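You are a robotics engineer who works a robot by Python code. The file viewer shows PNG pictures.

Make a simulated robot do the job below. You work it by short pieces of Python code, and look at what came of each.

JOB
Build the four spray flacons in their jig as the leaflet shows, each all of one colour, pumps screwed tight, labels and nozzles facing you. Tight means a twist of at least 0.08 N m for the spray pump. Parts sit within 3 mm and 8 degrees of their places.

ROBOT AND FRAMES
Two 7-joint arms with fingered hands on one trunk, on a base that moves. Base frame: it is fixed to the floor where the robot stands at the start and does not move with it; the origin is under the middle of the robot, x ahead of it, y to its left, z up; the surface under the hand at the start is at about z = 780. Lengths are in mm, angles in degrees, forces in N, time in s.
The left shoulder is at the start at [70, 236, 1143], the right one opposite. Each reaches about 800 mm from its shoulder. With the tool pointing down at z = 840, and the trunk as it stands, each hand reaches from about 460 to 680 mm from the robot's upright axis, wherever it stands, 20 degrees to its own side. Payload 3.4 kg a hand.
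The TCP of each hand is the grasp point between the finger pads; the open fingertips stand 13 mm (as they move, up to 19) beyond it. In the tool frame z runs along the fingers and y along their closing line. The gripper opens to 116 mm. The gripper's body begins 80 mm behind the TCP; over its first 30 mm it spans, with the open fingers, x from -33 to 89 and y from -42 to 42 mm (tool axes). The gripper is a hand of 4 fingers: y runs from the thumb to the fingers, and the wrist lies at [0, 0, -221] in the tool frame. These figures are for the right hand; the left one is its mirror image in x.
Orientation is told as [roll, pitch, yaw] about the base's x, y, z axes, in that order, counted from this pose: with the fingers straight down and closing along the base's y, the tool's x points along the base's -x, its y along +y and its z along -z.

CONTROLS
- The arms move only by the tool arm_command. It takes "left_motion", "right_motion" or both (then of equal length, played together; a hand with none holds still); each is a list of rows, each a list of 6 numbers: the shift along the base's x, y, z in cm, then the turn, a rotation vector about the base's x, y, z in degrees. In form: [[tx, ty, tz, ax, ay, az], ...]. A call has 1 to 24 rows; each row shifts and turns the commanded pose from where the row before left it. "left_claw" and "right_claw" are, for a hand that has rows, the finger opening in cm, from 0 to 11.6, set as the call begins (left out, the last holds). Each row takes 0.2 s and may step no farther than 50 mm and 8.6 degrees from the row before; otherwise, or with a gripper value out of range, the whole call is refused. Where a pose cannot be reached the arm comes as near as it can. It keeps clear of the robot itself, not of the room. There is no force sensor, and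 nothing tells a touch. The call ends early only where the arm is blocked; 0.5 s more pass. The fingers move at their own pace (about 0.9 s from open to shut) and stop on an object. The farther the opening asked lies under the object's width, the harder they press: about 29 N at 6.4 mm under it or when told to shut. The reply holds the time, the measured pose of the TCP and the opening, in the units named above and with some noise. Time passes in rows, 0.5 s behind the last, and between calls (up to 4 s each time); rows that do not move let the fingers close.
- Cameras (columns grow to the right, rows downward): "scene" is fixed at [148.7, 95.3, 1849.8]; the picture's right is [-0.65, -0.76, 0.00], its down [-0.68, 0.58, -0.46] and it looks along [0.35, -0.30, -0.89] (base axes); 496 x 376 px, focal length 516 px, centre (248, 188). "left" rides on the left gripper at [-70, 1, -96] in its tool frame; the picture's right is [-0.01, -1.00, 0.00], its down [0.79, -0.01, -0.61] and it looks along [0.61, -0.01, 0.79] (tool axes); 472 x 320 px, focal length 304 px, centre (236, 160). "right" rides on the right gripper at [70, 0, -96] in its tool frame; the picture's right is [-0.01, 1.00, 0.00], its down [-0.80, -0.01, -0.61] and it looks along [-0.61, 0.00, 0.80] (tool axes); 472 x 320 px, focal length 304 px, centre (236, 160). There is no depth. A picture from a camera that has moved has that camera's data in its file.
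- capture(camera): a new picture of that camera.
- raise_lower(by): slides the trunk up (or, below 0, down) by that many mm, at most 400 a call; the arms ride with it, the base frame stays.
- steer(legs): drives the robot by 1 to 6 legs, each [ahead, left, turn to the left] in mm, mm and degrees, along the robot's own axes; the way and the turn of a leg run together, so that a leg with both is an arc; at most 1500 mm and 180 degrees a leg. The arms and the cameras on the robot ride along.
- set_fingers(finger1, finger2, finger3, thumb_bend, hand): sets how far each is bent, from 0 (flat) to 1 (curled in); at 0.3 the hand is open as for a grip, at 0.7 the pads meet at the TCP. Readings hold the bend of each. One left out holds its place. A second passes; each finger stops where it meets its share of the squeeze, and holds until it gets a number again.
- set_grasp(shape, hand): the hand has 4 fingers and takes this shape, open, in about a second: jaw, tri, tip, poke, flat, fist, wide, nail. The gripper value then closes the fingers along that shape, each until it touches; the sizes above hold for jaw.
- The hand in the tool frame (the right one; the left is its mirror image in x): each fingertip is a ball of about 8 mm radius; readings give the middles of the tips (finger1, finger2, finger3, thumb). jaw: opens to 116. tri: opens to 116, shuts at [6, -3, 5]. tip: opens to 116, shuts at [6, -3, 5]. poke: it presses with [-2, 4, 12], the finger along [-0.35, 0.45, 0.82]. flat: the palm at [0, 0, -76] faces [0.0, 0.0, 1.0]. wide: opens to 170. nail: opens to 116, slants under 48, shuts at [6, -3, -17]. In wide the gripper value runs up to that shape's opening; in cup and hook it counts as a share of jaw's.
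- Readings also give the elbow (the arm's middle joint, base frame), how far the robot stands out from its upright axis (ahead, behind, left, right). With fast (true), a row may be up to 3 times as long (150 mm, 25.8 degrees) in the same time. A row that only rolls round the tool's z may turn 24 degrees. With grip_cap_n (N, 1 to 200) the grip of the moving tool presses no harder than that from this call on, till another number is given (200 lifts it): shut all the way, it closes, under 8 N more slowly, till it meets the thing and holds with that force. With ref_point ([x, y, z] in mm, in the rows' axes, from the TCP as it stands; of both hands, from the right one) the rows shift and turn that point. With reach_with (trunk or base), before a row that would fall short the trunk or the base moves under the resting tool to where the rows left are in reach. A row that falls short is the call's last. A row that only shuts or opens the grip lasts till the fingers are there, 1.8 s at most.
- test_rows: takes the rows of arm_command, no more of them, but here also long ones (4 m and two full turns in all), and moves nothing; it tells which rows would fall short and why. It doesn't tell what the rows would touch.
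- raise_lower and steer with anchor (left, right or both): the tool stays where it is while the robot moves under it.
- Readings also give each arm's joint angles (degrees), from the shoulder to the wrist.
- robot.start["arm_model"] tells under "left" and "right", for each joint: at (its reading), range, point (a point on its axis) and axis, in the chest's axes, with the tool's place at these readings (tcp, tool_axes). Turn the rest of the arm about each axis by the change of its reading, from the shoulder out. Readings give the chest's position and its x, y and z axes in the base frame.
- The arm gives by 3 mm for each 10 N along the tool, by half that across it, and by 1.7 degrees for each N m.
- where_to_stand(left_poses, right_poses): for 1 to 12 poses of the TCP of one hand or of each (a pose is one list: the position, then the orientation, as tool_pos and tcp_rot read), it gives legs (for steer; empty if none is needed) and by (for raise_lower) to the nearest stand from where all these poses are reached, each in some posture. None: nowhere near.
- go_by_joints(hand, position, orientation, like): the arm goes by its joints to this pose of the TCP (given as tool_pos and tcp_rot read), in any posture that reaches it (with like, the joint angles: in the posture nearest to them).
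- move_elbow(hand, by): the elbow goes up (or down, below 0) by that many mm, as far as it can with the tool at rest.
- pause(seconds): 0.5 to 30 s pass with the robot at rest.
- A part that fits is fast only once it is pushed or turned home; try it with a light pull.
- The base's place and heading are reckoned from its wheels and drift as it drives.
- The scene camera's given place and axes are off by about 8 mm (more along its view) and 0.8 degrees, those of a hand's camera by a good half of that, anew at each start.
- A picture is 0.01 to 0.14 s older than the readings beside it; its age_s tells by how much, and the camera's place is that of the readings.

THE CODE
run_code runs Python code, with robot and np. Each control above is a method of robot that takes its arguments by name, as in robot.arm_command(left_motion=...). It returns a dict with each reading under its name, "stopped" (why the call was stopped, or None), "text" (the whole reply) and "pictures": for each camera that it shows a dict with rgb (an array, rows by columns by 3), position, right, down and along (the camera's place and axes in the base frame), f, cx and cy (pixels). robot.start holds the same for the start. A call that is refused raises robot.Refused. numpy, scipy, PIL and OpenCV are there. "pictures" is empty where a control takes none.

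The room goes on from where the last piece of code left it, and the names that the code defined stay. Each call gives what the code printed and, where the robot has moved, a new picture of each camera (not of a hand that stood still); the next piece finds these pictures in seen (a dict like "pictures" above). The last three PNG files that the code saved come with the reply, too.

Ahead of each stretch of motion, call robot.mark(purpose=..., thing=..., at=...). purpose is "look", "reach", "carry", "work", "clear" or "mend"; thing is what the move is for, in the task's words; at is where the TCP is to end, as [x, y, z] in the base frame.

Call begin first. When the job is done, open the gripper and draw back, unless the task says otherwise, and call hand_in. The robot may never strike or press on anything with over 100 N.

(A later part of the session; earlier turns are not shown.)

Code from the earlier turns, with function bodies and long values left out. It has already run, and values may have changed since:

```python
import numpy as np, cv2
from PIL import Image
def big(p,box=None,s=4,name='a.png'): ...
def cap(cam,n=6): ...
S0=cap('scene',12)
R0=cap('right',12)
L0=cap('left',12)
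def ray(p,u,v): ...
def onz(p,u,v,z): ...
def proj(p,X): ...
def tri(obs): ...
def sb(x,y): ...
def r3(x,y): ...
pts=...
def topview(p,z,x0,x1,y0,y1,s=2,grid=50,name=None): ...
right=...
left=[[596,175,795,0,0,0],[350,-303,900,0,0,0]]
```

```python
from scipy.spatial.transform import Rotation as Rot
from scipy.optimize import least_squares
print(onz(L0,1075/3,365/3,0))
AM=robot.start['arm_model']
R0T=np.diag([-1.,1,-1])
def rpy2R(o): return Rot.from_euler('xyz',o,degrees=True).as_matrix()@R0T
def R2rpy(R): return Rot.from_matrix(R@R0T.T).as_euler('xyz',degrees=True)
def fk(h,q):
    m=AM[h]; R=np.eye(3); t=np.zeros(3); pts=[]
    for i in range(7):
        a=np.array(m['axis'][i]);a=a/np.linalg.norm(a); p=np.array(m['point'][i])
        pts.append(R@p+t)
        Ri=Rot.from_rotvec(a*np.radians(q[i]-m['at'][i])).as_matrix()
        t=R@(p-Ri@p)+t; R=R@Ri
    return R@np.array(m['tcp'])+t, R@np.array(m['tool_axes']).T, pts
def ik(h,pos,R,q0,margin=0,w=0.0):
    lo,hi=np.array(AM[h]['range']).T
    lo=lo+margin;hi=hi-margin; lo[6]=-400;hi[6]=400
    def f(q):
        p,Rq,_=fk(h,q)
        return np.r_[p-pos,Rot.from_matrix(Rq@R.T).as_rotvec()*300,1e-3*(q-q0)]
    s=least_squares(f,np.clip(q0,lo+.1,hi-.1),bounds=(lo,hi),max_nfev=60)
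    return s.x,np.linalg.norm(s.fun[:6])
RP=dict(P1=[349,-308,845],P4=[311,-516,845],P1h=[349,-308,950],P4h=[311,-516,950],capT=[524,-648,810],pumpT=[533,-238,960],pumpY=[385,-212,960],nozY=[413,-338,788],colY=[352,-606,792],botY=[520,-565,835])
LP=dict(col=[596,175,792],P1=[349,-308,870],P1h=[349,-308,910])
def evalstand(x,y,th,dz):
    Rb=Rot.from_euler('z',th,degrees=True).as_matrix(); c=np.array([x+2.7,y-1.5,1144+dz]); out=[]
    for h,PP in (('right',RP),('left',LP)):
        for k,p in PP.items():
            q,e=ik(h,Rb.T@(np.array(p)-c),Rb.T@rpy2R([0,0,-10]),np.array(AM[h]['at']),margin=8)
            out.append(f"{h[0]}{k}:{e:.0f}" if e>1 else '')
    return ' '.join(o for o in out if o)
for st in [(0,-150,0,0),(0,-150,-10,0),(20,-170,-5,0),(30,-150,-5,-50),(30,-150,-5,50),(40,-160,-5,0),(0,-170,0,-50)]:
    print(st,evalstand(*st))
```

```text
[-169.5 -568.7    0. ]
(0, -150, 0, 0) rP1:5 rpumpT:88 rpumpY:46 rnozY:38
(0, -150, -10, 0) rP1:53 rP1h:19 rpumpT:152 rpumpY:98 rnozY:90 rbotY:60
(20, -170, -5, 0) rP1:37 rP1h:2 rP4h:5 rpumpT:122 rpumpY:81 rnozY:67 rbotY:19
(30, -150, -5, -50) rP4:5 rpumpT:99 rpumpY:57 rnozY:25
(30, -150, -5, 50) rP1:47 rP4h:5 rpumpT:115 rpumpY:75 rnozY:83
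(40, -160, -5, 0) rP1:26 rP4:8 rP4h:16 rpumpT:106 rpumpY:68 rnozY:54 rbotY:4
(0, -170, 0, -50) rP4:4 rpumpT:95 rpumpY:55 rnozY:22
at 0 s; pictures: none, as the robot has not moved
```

```python
import time
def rodr(a,t):
    K=np.array([[0,-a[2],a[1]],[a[2],0,-a[0]],[-a[1],a[0],0]]); return np.eye(3)+np.sin(t)*K+(1-np.cos(t))*K@K
AX={h:np.array(AM[h]['axis'])/np.linalg.norm(AM[h]['axis'],axis=1)[:,None] for h in AM}
PT={h:np.array(AM[h]['point']) for h in AM}
def fkj(h,q):
    m=AM[h]; R=np.eye(3); t=np.zeros(3); ps=np.zeros((7,3)); ax=np.zeros((7,3))
    for i in range(7):
        p=PT[h][i]; ps[i]=R@p+t; ax[i]=R@AX[h][i]
        Ri=rodr(AX[h][i],np.radians(q[i]-m['at'][i])); t=R@(p-Ri@p)+t; R=R@Ri
    return R@np.array(m['tcp'])+t, R@np.array(m['tool_axes']).T, ps, ax
def ik(h,pos,R,q0,margin=0,free7=True):
    lo,hi=np.array(AM[h]['range']).T
    lo=lo+margin;hi=hi-margin
    if free7: lo[6]=-700;hi[6]=700
    q0=np.array(q0,float)
    def f(q):
        p,Rq,_,_=fkj(h,q)
        return np.r_[p-pos,Rot.from_matrix(Rq@R.T).as_rotvec()*300,1e-3*(q-q0)]
    def J(q):
        p,Rq,ps,ax=fkj(h,q)
        return np.vstack([np.cross(ax,p-ps).T*np.pi/180,ax.T*300*np.pi/180,1e-3*np.eye(7)])
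    s=least_squares(f,np.clip(q0,lo+.1,hi-.1),J,bounds=(lo,hi),max_nfev=40)
    return s.x,np.linalg.norm(s.fun[:6])
seeds={'right':[AM['right']['at'],[90,30,73,89,89,100,0],[90,60,90,90,90,90,0],[60,60,60,100,60,90,0],[120,90,120,100,90,90,0],[0,100,0,90,-90,90,0],[90,30,-73,89,-89,100,0],[90,30,73,89,-89,-100,0]],
 'left':[AM['left']['at'],[90,60,-90,90,-90,90,0],[31,127,18,113,54,92,0],[60,60,-60,100,-60,90,0]]}
c0=np.array([2.7,-1.5,1144])
for k,p in RP.items():
    print(k)
    for s in seeds['right']:
        q,e=ik('right',np.array(p)-c0-[0,-150,0],rpy2R([0,0,-10]),s,margin=5)
        if e<2: print('   ',q.round(0),round(e,1),(fkj('right',q)[2][3]+c0+[0,-150,0]).round(0))
```

```text
P1
    [-58. 141.  40. 129. -86.  53. 179.] 0.0 [ 273. -542. 1247.]
    [  41.   48.  -56.  129. -117.  104.  168.] 0.0 [ 214. -574. 1005.]
    [  63.   54.  -78.  129. -109.   92.  173.] 0.0 [ 236. -591. 1067.]
P4
    [  2. 112. -29. 133. -90.  56. 137.] 0.0 [  92. -644. 1236.]
    [129. -18. 142. 133.  80.  40.   8.] 0.9 [ 290. -318. 1296.]
    [129. -18. 142. 133.  80.  40.   8.] 0.9 [ 290. -318. 1296.]
    [129. -18. 142. 133.  80.  40.   8.] 0.9 [ 290. -318. 1296.]
    [129. -18. 142. 133.  80.  40.   8.] 0.9 [ 290. -318. 1296.]
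    [ 12. 107. -36. 133. -93.  62. 137.] 0.0 [  80. -653. 1210.]
    [  63.   99.  -82.  133. -100.   74.  135.] 0.0 [  58. -660. 1156.]
    [ 129.  -18.  142.  133. -100.  -40.  188.] 0.9 [ 290. -318. 1296.]
P1h
    [-42. 136.  47. 132. -68.  66. 170.] 0.0 [ 226. -562. 1287.]
    [-35. 142.  39. 132. -62.  58. 166.] 0.0 [ 217. -540. 1319.]
    [ 82.  55. -77. 132. -89.  98. 176.] 0.0 [ 250. -593. 1127.]
P4h
    [ 21. 121. -28. 135. -71.  68. 128.] 0.0 [  47. -627. 1275.]
    [155. -18. 142. 135.  44.  44.  34.] 0.0 [ 203. -318. 1376.]
    [155. -18. 142. 135.  44.  44.  34.] 0.0 [ 203. -318. 1376.]
    [ 42. 108. -42. 135. -79.  82. 132.] 0.0 [  41. -651. 1209.]
    [ 79. 102. -74. 135. -85.  92. 133.] 0.0 [  42. -659. 1158.]
capT
    [  56.   55.  -52.   56. -110.   86.   95.] 0.0 [ 225. -597. 1061.]
    [79. -0. 96. 56. 96. 79. 43.] 0.0 [ 339. -413. 1090.]
    [ 94.   5. 123.  56.  66.  65.  45.] 0.0 [ 341. -434. 1148.]
    [ 74.  -0.  86.  56. 106.  84.  44.] 0.0 [ 334. -413. 1070.]
    [ 99.   9. 134.  56.  53.  60.  49.] 0.0 [ 337. -450. 1168.]
    [ 69.  58. -77.  56. -96.  79.  97.] 0.0 [ 228. -604. 1090.]
    [ 78.  -0.  93.  56. -81. -81. 223.] 0.0 [ 337. -413. 1085.]
pumpT
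    [ 89.  23. -81.  77. -93.  98. 154.] 0.0 [ 334. -465. 1143.]
pumpY
    [ 85.  32. -79. 114. -90. 100. 183.] 0.0 [ 318. -505. 1130.]
nozY
    [  24.   35.  -37.  112. -136.  107.  144.] 0.0 [ 187. -531.  942.]
    [  67.   52.  -88.  112. -109.   80.  161.] 0.0 [ 245. -585. 1071.]
colY
    [  9.  96. -38. 109. -94.  61. 118.] 0.0 [  91. -659. 1161.]
    [ 96. -15. 120. 109.  94.  61.   6.] 0.0 [ 341. -339. 1160.]
    [108.  -7. 131. 109.  83.  49.   7.] 0.0 [ 337. -374. 1210.]
    [ 90. -18. 114. 109.  98.  67.   7.] 0.0 [ 339. -326. 1133.]
    [117.   2. 139. 109.  70.  37.  11.] 0.0 [ 323. -416. 1250.]
    [-10. 102. -22. 109. -89.  56. 118.] 0.0 [ 104. -656. 1184.]
    [ 63.  94. -88. 109. -97.  66. 117.] 0.0 [  81. -661. 1141.]
    [ 90. -18. 114. 109. -82. -67. 187.] 0.0 [ 339. -327. 1135.]
botY
    [  51.   55.  -47.   75. -113.   93.  111.] 0.0 [ 217. -599. 1051.]
    [ 91. -17. 108.  75.  84.  73.  42.] 0.0 [ 340. -334. 1141.]
    [104. -10. 128.  75.  64.  61.  46.] 0.0 [ 340. -361. 1194.]
    [ 85. -18.  99.  75.  92.  79.  42.] 0.0 [ 338. -328. 1117.]
    [109.  -5. 138.  75.  53.  55.  50.] 0.0 [ 336. -382. 1216.]
    [-60. 139.  18.  75. -46.  52. 104.] 0.0 [ 267. -560. 1226.]
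    [  67.   60.  -72.   75. -100.   85.  114.] 0.0 [ 220. -610. 1090.]
    [ 73. -18.  81.  75. -73. -89. 224.] 0.0 [ 329. -328. 1069.]
at 0 s; pictures: none, as the robot has not moved
```

```python
ST={}
def upd(r):
    for k in r:
        if k not in ('pictures','text'): ST[k]=r[k]
    if r.get('stopped'): print('STOPPED:',r['stopped'])
    return r
upd(robot.start)
robot.mark(purpose='reach',thing='flacon bottles',at=[317,-594,1101])
r=upd(robot.steer(legs=[[0,-150,0]])); print(r['text'])
r=upd(robot.set_grasp(shape='tri',hand='right')); print(r['text'])
ps=[robot.capture(camera='right')['pictures']['right'] for i in range(4)]
for p in ps: print(p['position'],np.array2string(p['along'],precision=4))
S1=cap('scene',8);R1=cap('right',8);L1=cap('left',8)
big(R1,None,3,'a.png'); big(S1,None,3,'b.png')
```

```text
clock: 2.4
left_tool_pos: [410.5, -202.9, 1020.4]
left_tcp_rot: [0.1, 0.0, 0.1]
left_width: 115.6
left_shape: jaw
left_bend: [0.3, 0.3, 0.3, 0.3]
left_fingertips: [[-19.3, 65.6, 5.2], [19.6, 65.5, 4.2], [18.3, -66.4, 5.3], [-19.1, -66.1, 4.5]]
left_joint angles: [90.8, 5.9, -73.3, 89.1, -89.4, 106.8, -6.6]
left_elbow: [344.9, 85.9, 1157.1]
right_tool_pos: [318.9, -596.6, 1100.8]
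right_tcp_rot: [0.1, 0.2, 0.1]
right_width: 115.8
right_shape: jaw
right_bend: [0.3, 0.3, 0.3, 0.3]
right_fingertips: [[19.2, 66.5, 5.3], [-19.1, 66.0, 4.8], [-19.5, -66.4, 4.6], [18.7, -65.8, 5.4]]
right_joint angles: [31.1, 127.0, -18.6, 112.9, -54.4, 92.8, 97.7]
right_elbow: [13.3, -612.5, 1289.2]
trunk travel left (down, up): [-650.0, 290.0]
robot x, y, heading: [1.4, -154.7, 0.0]
stands out: [504.0, 263.0, 298.0, 530.0]
chest position: [3.7, -155.5, 1142.6]
chest axes: [[1.0, 0.0017, -0.002], [-0.0017, 1.0, 0.0017], [0.002, -0.0017, 1.0]]
clock: 3.3
left_tool_pos: [410.4, -202.7, 1020.5]
left_tcp_rot: [0.1, 0.0, 0.1]
left_width: 115.6
left_shape: jaw
left_bend: [0.3, 0.3, 0.3, 0.3]
left_fingertips: [[-19.3, 65.6, 5.2], [19.6, 65.5, 4.2], [18.3, -66.4, 5.3], [-19.1, -66.1, 4.5]]
left_joint angles: [90.8, 6.0, -73.3, 89.2, -89.4, 106.8, -6.6]
left_elbow: [344.9, 85.9, 1157.1]
right_tool_pos: [318.9, -596.3, 1101.0]
right_tcp_rot: [0.1, 0.2, 0.1]
right_width: 115.8
right_shape: tri
right_bend: [0.3, 0.3, 0.3, 0.3]
right_fingertips: [[19.2, 66.5, 5.3], [-19.1, 66.0, 4.8], [-19.5, -66.4, 4.6], [18.7, -65.8, 5.4]]
right_joint angles: [31.1, 127.0, -18.6, 113.0, -54.4, 92.8, 97.7]
right_elbow: [13.3, -612.5, 1289.2]
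trunk travel left (down, up): [-650.0, 290.0]
robot x, y, heading: [1.4, -154.7, 0.0]
stands out: [504.0, 263.0, 299.0, 530.0]
chest position: [3.7, -155.4, 1142.6]
chest axes: [[1.0, 0.0017, -0.002], [-0.0017, 1.0, 0.0016], [0.002, -0.0016, 1.0]]
[ 247.8 -595.4 1196.7] [ 0.6051 -0.0026 -0.7961]
[ 247.8 -595.4 1196.7] [ 0.6051 -0.0026 -0.7961]
[ 247.8 -595.4 1196.7] [ 0.6051 -0.0026 -0.7961]
[ 247.8 -595.4 1196.7] [ 0.6051 -0.0026 -0.7961]
at 3 s; pictures: scene, right, left, a.png, b.png
```

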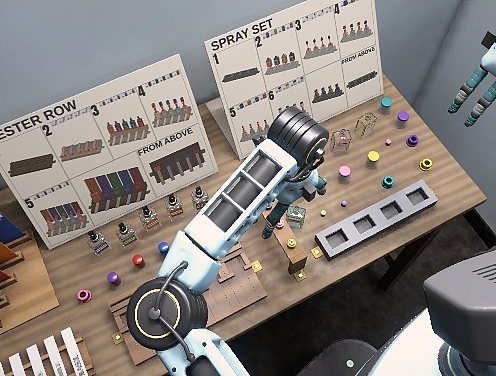

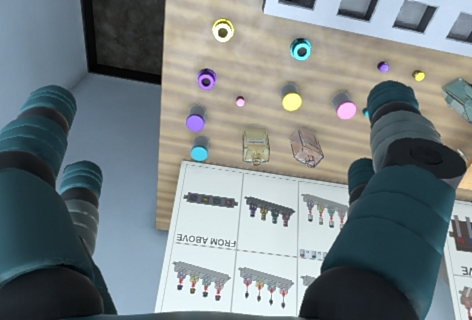

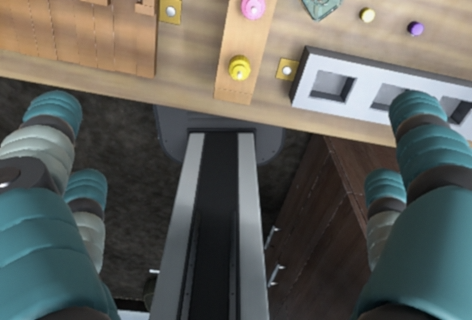

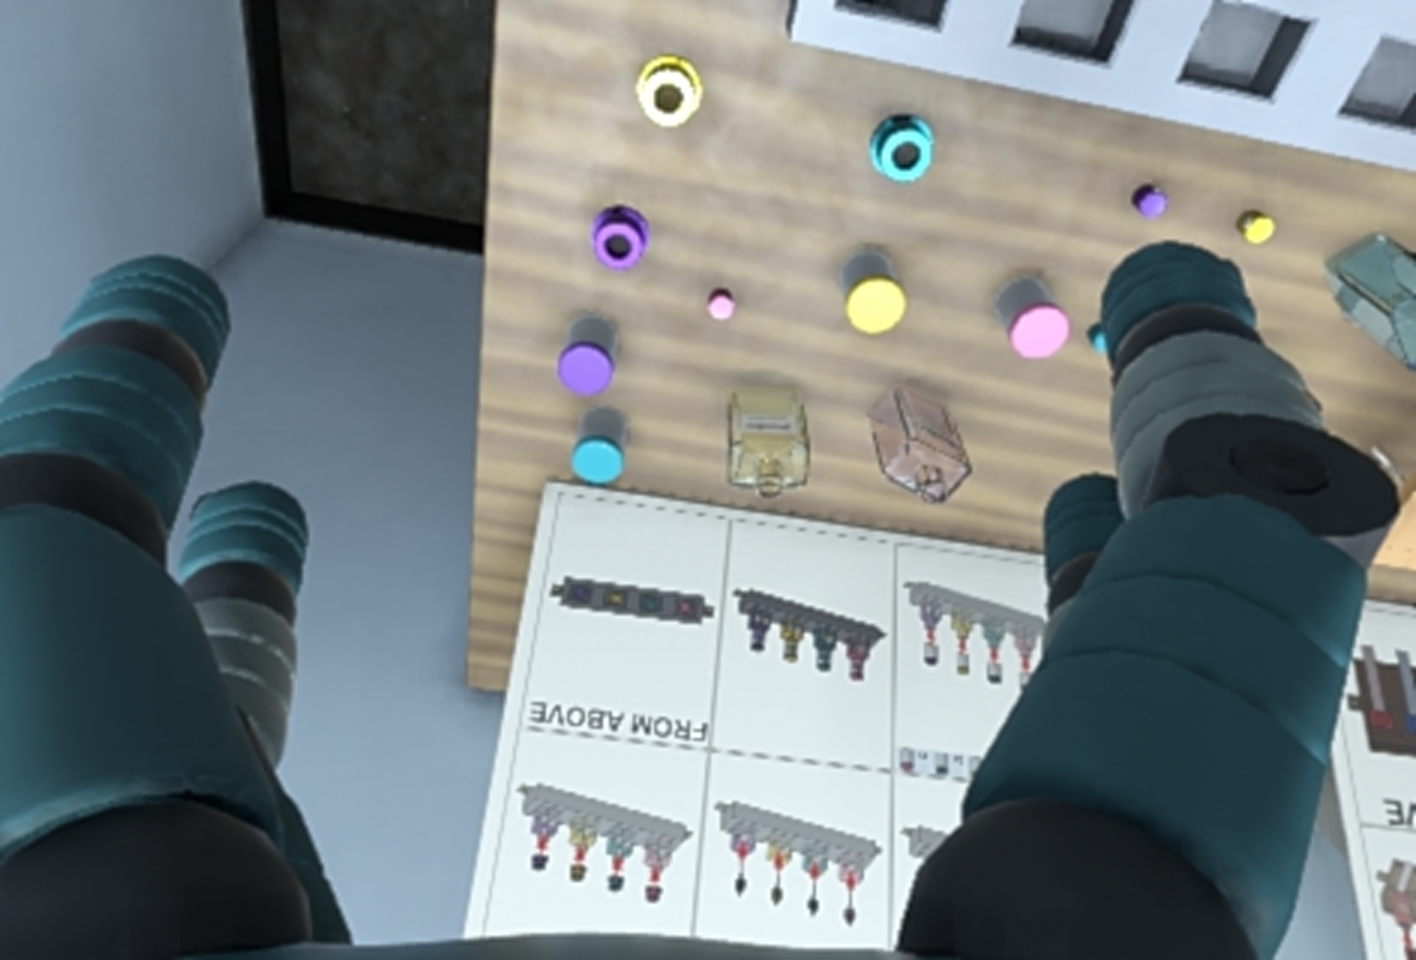

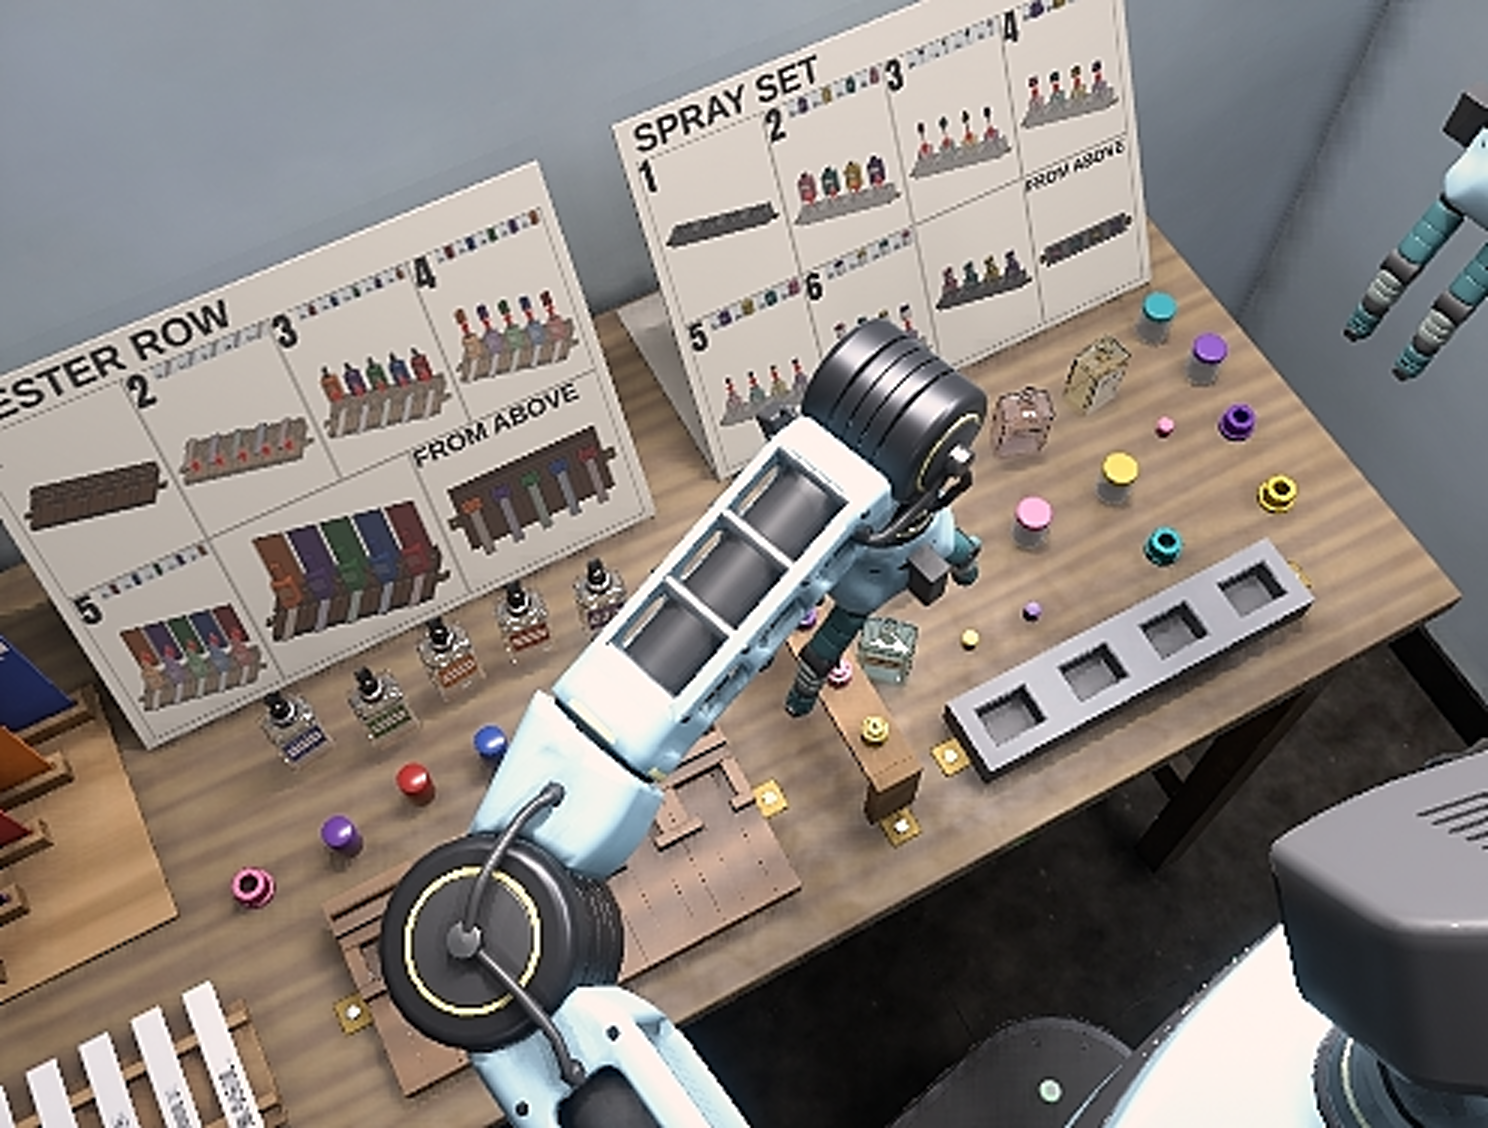

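```python
LOG=[]
def pose(h): return np.array(ST[h+'_tool_pos'],float),rpy2R(ST[h+'_tcp_rot'])
def yaw_of(h): return ST[h+'_tcp_rot'][2]
def plan(p0,y0,wps,step=45.,astep=8.3,rad=25.,n=None,ease=True):
    """wps: list of (x,y,z,yaw[,step]); gives samples (x,y,z,yaw) on a path with rounded corners"""
    W=[np.r_[p0,y0]]+[np.array(w[:4],float) for w in wps]
    V=[(w[4] if len(w)>4 else step) for w in wps]
    D=[W[0]];DV=[V[0]]
    def line(a,b,v):
        for t in np.linspace(0,1,41)[1:]: D.append(a+(b-a)*t); DV.append(v)
    cur=W[0]
    for i in range(1,len(W)):
        if i<len(W)-1:
            l1=np.linalg.norm(W[i][:3]-W[i-1][:3]);l2=np.linalg.norm(W[i+1][:3]-W[i][:3])
            r=min(rad,l1*.45,l2*.45)
            a=W[i]+(W[i-1]-W[i])*r/max(l1,1e-6); b=W[i]+(W[i+1]-W[i])*r/max(l2,1e-6)
            line(cur,a,V[i-1])
            for t in np.linspace(0,1,21)[1:]:
                D.append((1-t)**2*a+2*t*(1-t)*W[i]+t*t*b); DV.append(V[i-1]*(1-t)+V[i]*t)
            cur=b
        else: line(cur,W[i],V[i-1])
    D=np.array(D);DV=np.array(DV)
    dt=np.maximum(np.linalg.norm(np.diff(D[:,:3],axis=0),axis=1)/DV[1:],np.abs(np.diff(D[:,3]))/astep)+1e-9
    T=np.r_[0,np.cumsum(dt)]; tot=T[-1]
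    e=1.0 if (ease and tot>1.5) else 0.
    N=max(1,int(np.ceil(tot+e-1e-6))) if n is None else n
    w=np.ones(N)
    if e and N>2: w[0]=w[-1]=.5
    ts=np.cumsum(w)/w.sum()*tot
    return np.stack([np.interp(ts,T,D[:,k]) for k in range(4)],1)
def torows(p0,R0_,samples,y0):
    rows=[];p=p0;R=R0_; N=len(samples)
    tilt=Rot.from_matrix(R0_@rpy2R([0,0,y0]).T).as_rotvec()
    for i,s in enumerate(samples):
        Rn=Rot.from_rotvec(tilt*(1-(i+1)/N)).as_matrix()@rpy2R([0,0,s[3]])
        rows.append([float(v) for v in np.r_[(s[:3]-p)/10,np.degrees(Rot.from_matrix(Rn@R.T).as_rotvec())]])
        p=s[:3];R=Rn
    return rows
CMD={h:[np.array(ST[h+'_tool_pos']),rpy2R(ST[h+'_tcp_rot']),ST[h+'_tcp_rot'][2]] for h in ('left','right')}
def show(h='right'):
    print(h,'t',ST['clock'],'pos',ST[h+'_tool_pos'],'rot',ST[h+'_tcp_rot'],'cmd',CMD[h][0].round(1),round(CMD[h][2],1),'w',ST[h+'_width'],'\n  tips',ST[h+'_fingertips'],'bend',ST[h+'_bend'],'\n  q',ST[h+'_joint angles'],'elb',ST[h+'_elbow'],'chest z',ST['chest position'][2])
def rows_for(h,wps,**kw):
    p0,R0_,y0=CMD[h]; sm=plan(p0,y0,wps,**kw); return torows(p0,R0_,sm,y0),sm
def commit(h,sm): CMD[h]=[sm[-1][:3].copy(),rpy2R([0,0,sm[-1][3]]),float(sm[-1][3])]
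rr,sr=rows_for('right',[(470,-585,950,90)])
rl,sl=rows_for('left',[(540,130,960,0)],n=len(rr))
print(len(rr),robot.test_rows(right_motion=rr,left_motion=rl)['text'])
robot.mark(purpose='reach',thing='yellow flacon bottle',at=[470,-585,950])
r=upd(robot.arm_command(right_motion=rr,left_motion=rl,right_claw=5.0)); commit('right',sr);commit('left',sl)
show('right');show('left')
S2=cap('scene',8);R2=cap('right',8);L2=cap('left',8)
big(R2,None,3,'a.png'); big(S2,None,3,'b.png');big(L2,None,2,'c.png')
```

```text
12 every row is in reach
left fingertips at the last pose, as now bent (base frame): [[558.0, 197.0, 956.0], [520.0, 197.0, 956.0], [520.0, 65.0, 956.0], [558.0, 65.0, 956.0]]
right fingertips at the last pose, as now bent (base frame): [[403.0, -604.0, 946.0], [403.0, -566.0, 946.0], [535.0, -566.0, 946.0], [535.0, -604.0, 946.0]]
right t 6.9 pos [468.1, -585.8, 953.5] rot [0.1, 0.0, 89.9] cmd [ 470. -585.  950.] 90.0 w 49.9 
  tips [[18.6, 33.6, 4.9], [-19.0, 33.9, 4.3], [-18.4, -33.8, 5.0], [19.6, -32.7, 4.9]] bend [0.53, 0.53, 0.53, 0.53] 
  q [-32.8, 119.3, 20.0, 92.5, -65.4, 73.8, 12.5] elb [172.1, -623.3, 1250.2] chest z 1143.3
left t 6.9 pos [539.7, 130.1, 959.4] rot [0.1, 0.0, 0.1] cmd [540. 130. 960.] 0.0 w 115.6 
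  tips [[-19.3, 65.6, 5.2], [19.6, 65.5, 4.2], [18.3, -66.4, 5.3], [-19.1, -66.1, 4.5]] bend [0.3, 0.3, 0.3, 0.3] 
  q [88.5, 49.5, -80.7, 83.2, -92.1, 97.9, -56.6] elb [269.1, 273.4, 1142.2] chest z 1143.3
at 7 s; pictures: scene, right, left, a.png, b.png, c.png
```

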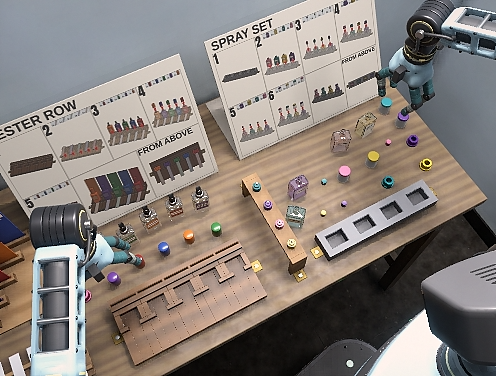

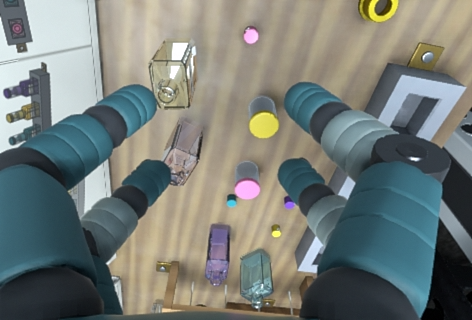

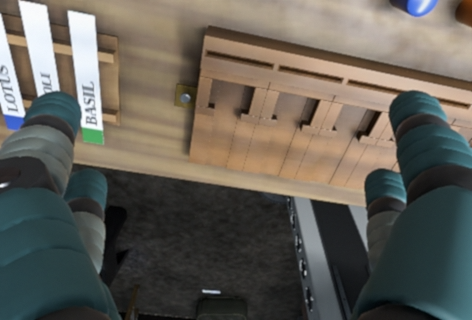

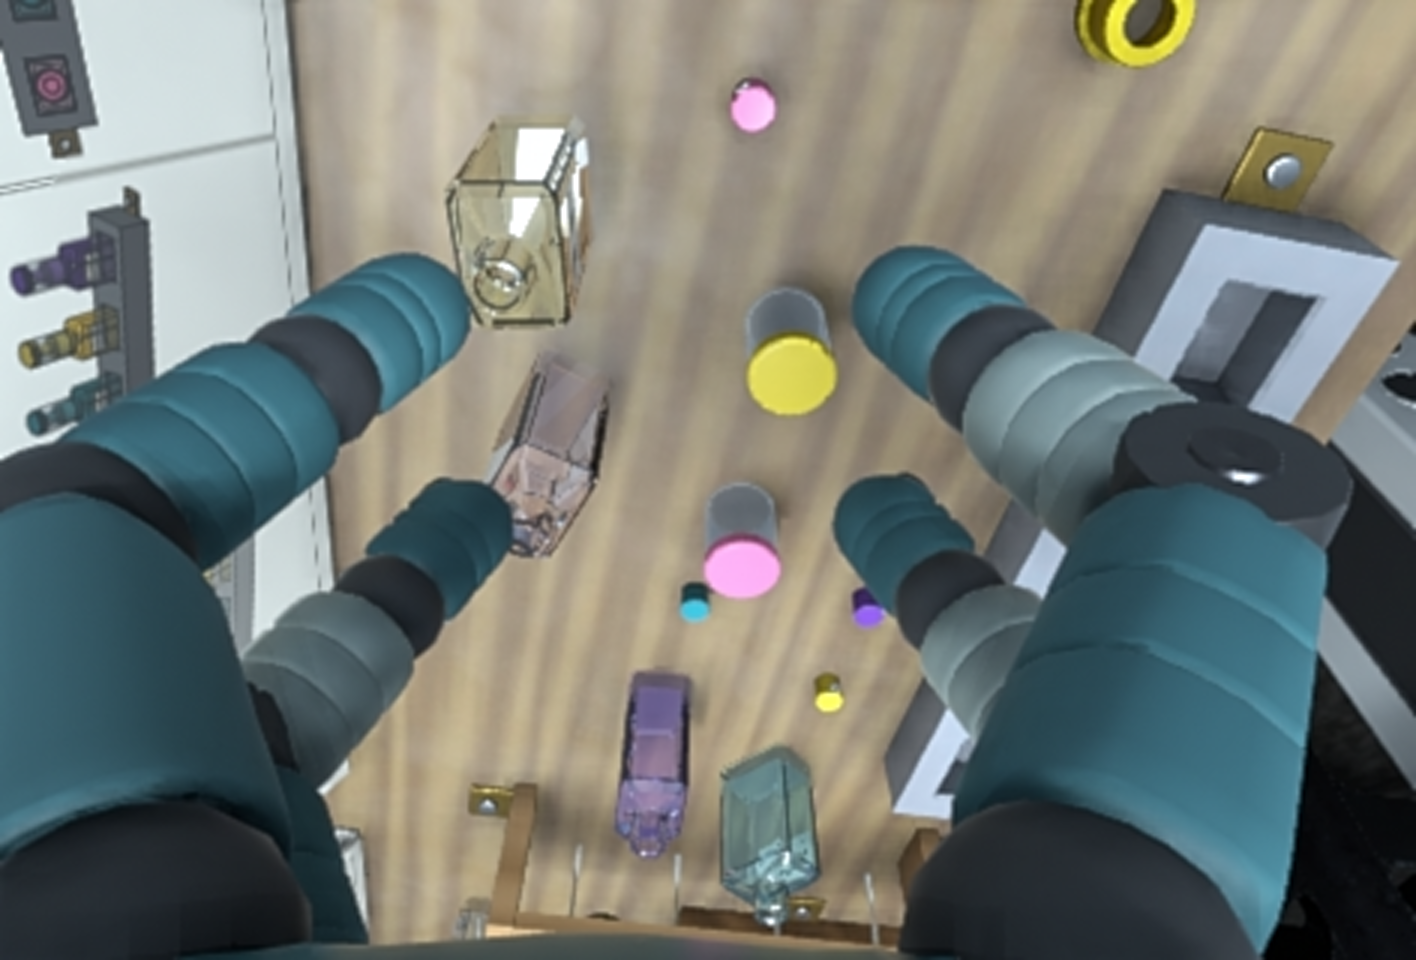

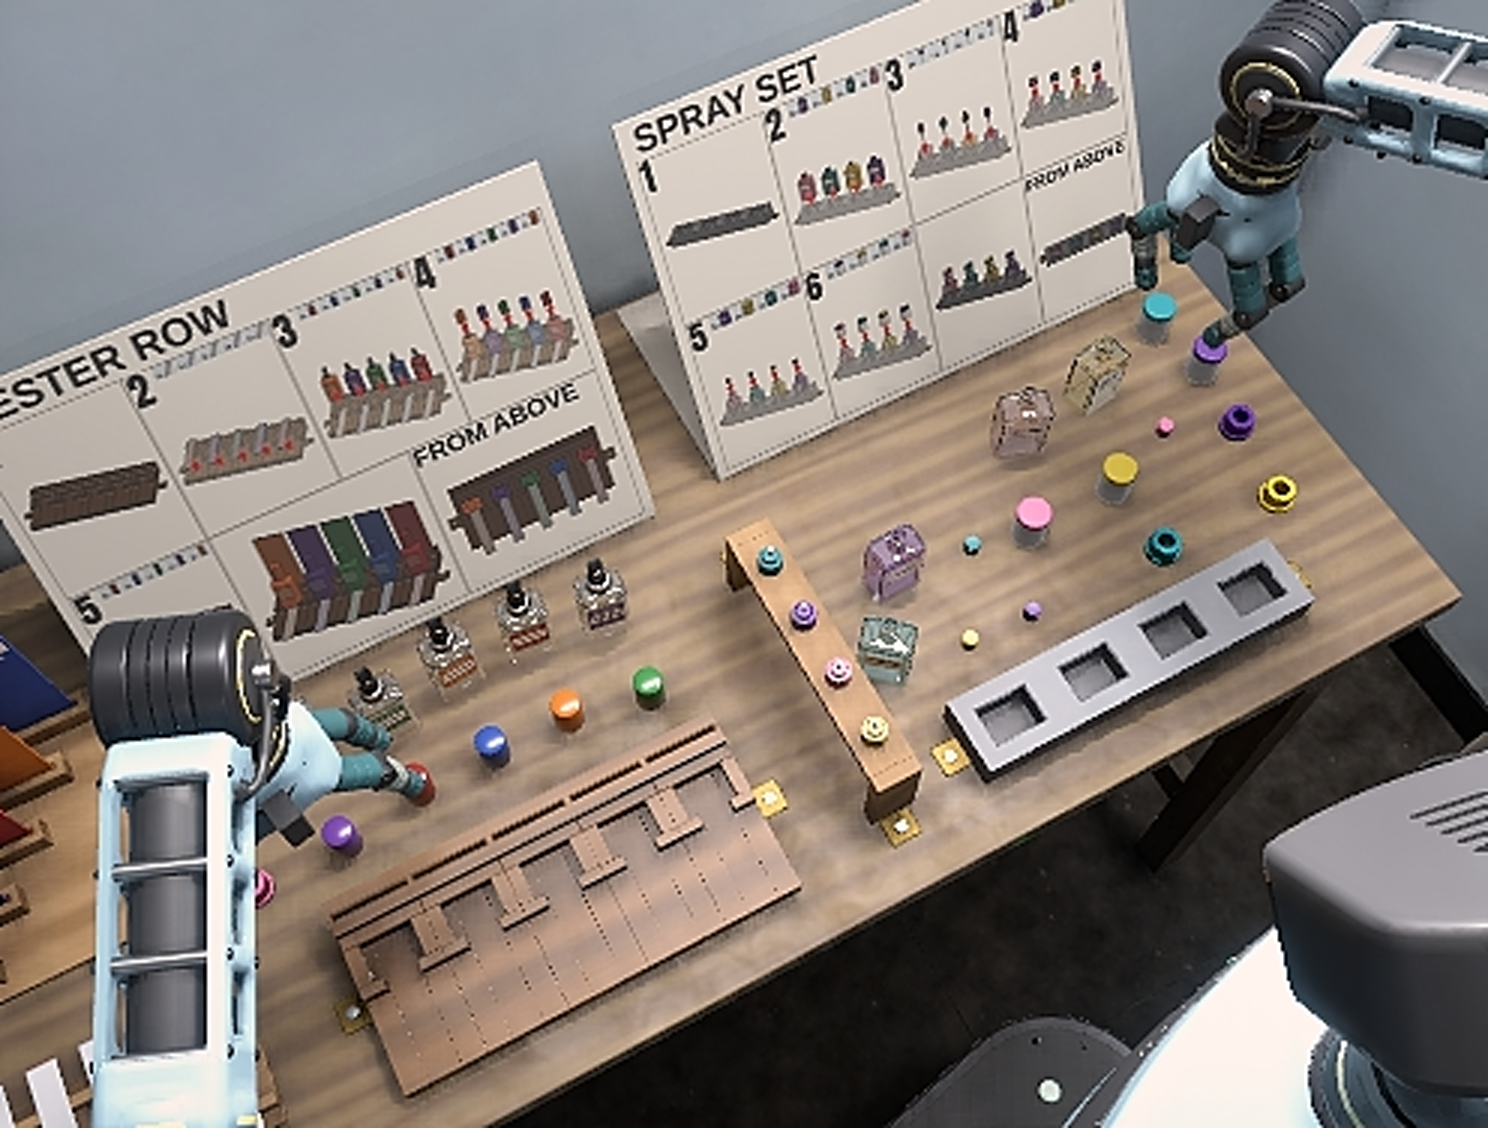

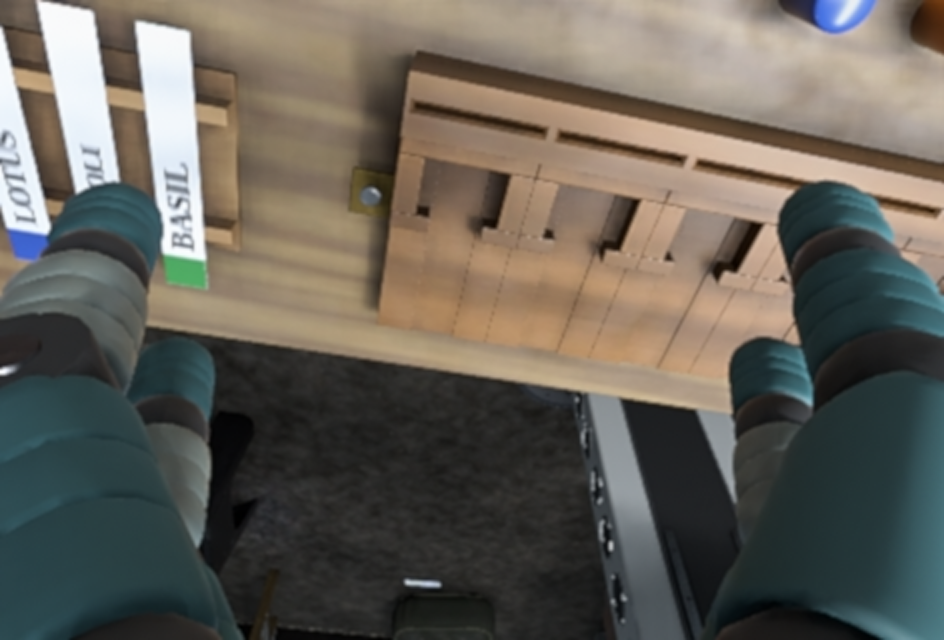

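```python
V={'S':S2,'R0':R0,'R1':R1,'R2':R2,'L0':L0,'L1':L1,'L2':L2}
OB={'R0':dict(cap_pink=(722,337),cap_yel=(553,311),cap_pur=(281,374),cap_teal=(313,466),noz_pink=(418,312),noz_teal=(807,345),noz_pur=(824,209),noz_yel=(936,235),col_teal=(564,162),col_yel=(315,106),col_pur=(299,251),jigBL=(1087,180),jigBR=(411,48),jigFL=(1149,33),screwL=(1124,100),screw2=(1283,57),pump_yel=(1333,251),leafL=(977,584)),
'R1':dict(cap_pink=(1040,331),cap_yel=(876,305),cap_pur=(586,369),cap_teal=(597,461),noz_pink=(721,306),noz_pur=(1152,204),noz_yel=(1260,229),col_teal=(905,154),col_yel=(668,97),col_pur=(618,246),jigBR=(793,40),leafR=(549,481)),
'R2':dict(cap_pink=(742,568),cap_yel=(791,377),noz_pink=(753,107),noz_teal=(695,608),noz_pur=(868,613),noz_yel=(829,699),col_yel=(1150,18),jigBR=(1210,224),jigFR=(1397,262),jigBL=(893,811),screwR=(1283,171)),
'S':dict(cap_pink=(1034,512),cap_yel=(1120,467),cap_pur=(1210,347),cap_teal=(1159,305),noz_pink=(1165,424),noz_teal=(972,543),noz_pur=(1032,609),noz_yel=(970,637),col_teal=(1165,539),col_yel=(1281,486),col_pur=(1240,415),jigBL=(946,706),jigBR=(1267,538),jigFR=(1314,598),jigFL=(991,771),screwL=(950,756),screw2=(901,826),pump_yel=(876,725),screwT1=(770,798),screwT2=(352,1013),leafR=(1150,282),leafL=(721,480),pump_pink=(840,667)),
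'L0':dict(screwT1=(964,33),screw2=(1081,254),pump_yel=(1277,224),pump_pink=(1392,25)),
'L1':dict(screwT1=(514,37),screwL=(862,211),pump_yel=(715,217),noz_yel=(1102,49),noz_pur=(1246,91),jigBL=(925,157),jigFL=(880,316)),
'L2':dict(screwT2=(554,294))}
def corr(p,c,w=None):
    M=np.stack([p['right'],p['down'],p['along']],1)
    U,_,Vt=np.linalg.svd(M);M=U@Vt
    pos=p['position']+M@c[:3]; M=M@Rot.from_rotvec(np.radians(c[3:6])).as_matrix()
    if w is not None:
        pos=pos+w[:3]
        if len(w)>3: M=Rot.from_rotvec(np.radians(w[3:6])).as_matrix()@M
    q=dict(p); q.update(position=pos,right=M[:,0],down=M[:,1],along=M[:,2]); return q
names=sorted({k for v in OB.values() for k in v})
def init(k):
    v=[v for v in ('R2','R1','R0','L1','L0','S') if k in OB[v]][0]; return onz(V[v],*r3(*OB[v][k]),800)
def unpack(x):
    C=dict(S=x[0:6],R=x[6:12],L=x[12:18]); w0=np.r_[x[18:20],0]
    cams={v:corr(V[v],C[v[0]],w0 if v in('R0','L0') else None) for v in V}
    return cams,dict(zip(names,x[20:].reshape(-1,3)))
def res(x):
    cams,X=unpack(x); r=[]
    for v in OB:
        for k,uv in OB[v].items(): r+=list((proj(cams[v],X[k])-r3(*uv))/.4)
    r+=list(x[0:6]/[6,6,10,.6,.6,.6])+list(x[6:12]/[3,3,4,.35,.35,.35])+list(x[12:18]/[3,3,4,.35,.35,.35])+list(x[18:20]/3)
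    for g in ('cap','noz','col','jig','screw','pump'):
        zs=np.array([X[k][2] for k in names if k.startswith(g)]); r+=list((zs-zs.mean())/.3)
    return np.array(r)
s=least_squares(res,np.r_[np.zeros(20),np.concatenate([init(k) for k in names])],loss='soft_l1')
cams,X=unpack(s.x); print(np.array2string(s.x[:20],precision=2))
for k in names: print(k,X[k],[(v,(proj(cams[v],X[k])-r3(*OB[v][k])).round(1)) for v in OB if k in OB[v]])
CAL=dict(S=s.x[0:6],R=s.x[6:12],L=s.x[12:18]); W0=np.r_[s.x[18:20],0]
```

```text
[ 2.2  -1.04 -7.31 -0.52 -0.86 -0.45  6.03 -1.4  -2.33  0.02 -0.14  0.03  1.35  1.01  4.05  0.81 -0.06 -0.46 -0.42 -2.12]
cap_pink [ 453.  -433.8  809. ] [('R0', array([ 0.1, -0.1])), ('R1', array([-0.2,  0.2])), ('R2', array([0.1, 0.1])), ('S', array([-0.1,  0.1]))]
cap_pur [ 471.1 -650.9  809. ] [('R0', array([-0.2,  0.1])), ('R1', array([ 0.2, -0. ])), ('S', array([0., 0.]))]
cap_teal [ 526.9 -650.3  809. ] [('R0', array([-0. , -0.1])), ('R1', array([0.1, 0.1])), ('S', array([ 0.1, -0.2]))]
cap_yel [ 438.7 -512.8  809.1] [('R0', array([0.2, 0.1])), ('R1', array([0. , 0.2])), ('R2', array([ 0.2, -0.3])), ('S', array([-0.2,  0.2]))]
col_pur [ 415.5 -632.7  791.2] [('R0', array([-0.3,  0.3])), ('R1', array([ 0.2, -0.1])), ('S', array([0. , 0.2]))]
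col_teal [ 375.1 -503.6  791.2] [('R0', array([-0.2, -0. ])), ('R1', array([0.2, 0.4])), ('S', array([0.2, 0.5]))]
col_yel [ 349.8 -607.   791.3] [('R0', array([-0.2, -0.2])), ('R1', array([0.1, 0.2])), ('R2', array([-0.1, -0.1])), ('S', array([-0.2,  0.5]))]
jigBL [ 381.6 -275.3  804.3] [('R0', array([0.2, 0.1])), ('R2', array([-0.1,  0. ])), ('S', array([-0.3, -0.6])), ('L1', array([0.1, 0.6]))]
jigBR [ 324.8 -557.1  804.5] [('R0', array([-0.1, -0.3])), ('R1', array([-0.6, -0.5])), ('R2', array([-0.5,  0.2])), ('S', array([-0.2, -0.2]))]
jigFL [ 323.3 -265.8  804.5] [('R0', array([-0.6,  0. ])), ('S', array([ 0.1, -0.1])), ('L1', array([-1.5,  0.1]))]
jigFR [ 267.6 -545.3  804.4] [('R2', array([ 0., -0.])), ('S', array([-0.2,  0. ]))]
leafL [ 640.8 -275.6  784.7] [('R0', array([ 0., -0.])), ('S', array([-0., -0.]))]
leafR [ 560.6 -683.4  780.6] [('R1', array([ 0.1, -0.3])), ('S', array([-0. , -0.8]))]
noz_pink [ 450.5 -584.8  785. ] [('R0', array([0.1, 0.1])), ('R1', array([0. , 0.3])), ('R2', array([ 0.2, -0.1])), ('S', array([ 0.1, -0.1]))]
noz_pur [ 400.5 -385.8  784.9] [('R0', array([0.3, 0.1])), ('R1', array([ 0.1, -0.1])), ('R2', array([0.1, 0.1])), ('S', array([0. , 0.1])), ('L1', array([0.5, 0. ]))]
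noz_teal [ 471.2 -390.1  785.1] [('R0', array([ 0.2, -0.1])), ('R2', array([-0.1, -0.1])), ('S', array([ 0.1, -0.1]))]
noz_yel [ 413.  -332.5  785.2] [('R0', array([ 0.1, -0.3])), ('R1', array([-0.4, -0. ])), ('R2', array([ 0., -0.])), ('S', array([-0.1,  0.5])), ('L1', array([-0. , -0.2]))]
pump_pink [ 433.3 -214.8  873.7] [('S', array([-0. , -0.6])), ('L0', array([-0.1,  0.1]))]
pump_yel [ 385.2 -205.4  873.7] [('R0', array([0.2, 0.2])), ('S', array([ 0.1, -0.4])), ('L0', array([-0.6, -1.3])), ('L1', array([0.9, 1.1]))]
screw2 [ 337.7 -195.1  781.5] [('R0', array([ 0.4, -0.2])), ('S', array([0.1, 0.2])), ('L0', array([ 0.5, -0.7]))]
screwL [ 354.7 -258.9  781.5] [('R0', array([-0.4,  0.1])), ('S', array([ 0.1, -0.2])), ('L1', array([-1. ,  0.2]))]
screwR [ 295.3 -563.9  781.5] [('R2', array([-0., -0.]))]
screwT1 [ 412.9 -136.4  781.5] [('S', array([0.3, 0.5])), ('L0', array([0.3, 0.3])), ('L1', array([-0.3, -0.8]))]
screwT2 [479.  180.1 781.5] [('S', array([-0.1,  0.2])), ('L2', array([ 0.1, -0.1]))]
at 7 s; pictures: none, as the robot has not moved
```

```python
def crop_at(p,X,half=30,s=8,flip=False):
    u,v=proj(p,X); u0=int(round(u))-half; v0=int(round(v))-half
    M=np.array([[s,0,-u0*s+(s-1)/2],[0,s,-v0*s+(s-1)/2]],float)
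    im=cv2.warpAffine(p['rgb'],M,(2*half*s,2*half*s),flags=cv2.INTER_CUBIC)
    return im,(lambda uv:(np.asarray(uv)@M[:,:2].T+M[:,2]))
def draw(im,T,p,segs,col=(255,0,0),dots=False):
    for sg in segs:
        uv=T(proj(p,np.asarray(sg,float)))
        if dots:
            for q in uv: cv2.circle(im,(int(round(q[0])),int(round(q[1]))),1,col,-1)
        else: cv2.polylines(im,[np.round(uv*16).astype(np.int32)],False,col,1,cv2.LINE_AA,4)
def sheet(ims,nc,name):
    h=max(i.shape[0] for i in ims);w=max(i.shape[1] for i in ims);nr=-(-len(ims)//nc)
    o=np.zeros((nr*h,nc*w,3),np.uint8)
    for k,i in enumerate(ims): o[k//nc*h:k//nc*h+i.shape[0],k%nc*w:k%nc*w+i.shape[1]]=i
    Image.fromarray(o).save(name)
def rect(c,w,d,yaw,z):
    a=np.radians(yaw);ex=np.array([np.cos(a),np.sin(a)]);ey=np.array([-np.sin(a),np.cos(a)])
    return np.array([np.r_[np.array(c[:2])+ex*i*d/2+ey*j*w/2,z] for i,j in ((-1,-1),(-1,1),(1,1),(1,-1),(-1,-1))])
def circ(c,r,z,n=48):
    t=np.linspace(0,2*np.pi,n+1); return np.stack([c[0]+r*np.cos(t),c[1]+r*np.sin(t),np.full(n+1,z)],1)
B0=dict(yel=[522,-562],pink=[522,-478],pur=[495,-322],teal=[440,-268])
ims=[crop_at(cams[v],B0[b]+[805],40,6)[0] for b in ('yel','pink') for v in ('R0','R1','R2')]
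sheet(ims,3,'a.png')
ims=[crop_at(cams[v],B0[b]+[805],40,6)[0] for b in ('pur','teal') for v in ('R0','R2','S')]
sheet(ims,3,'b.png')
```

```text
at 7 s; pictures: a.png, b.png
```

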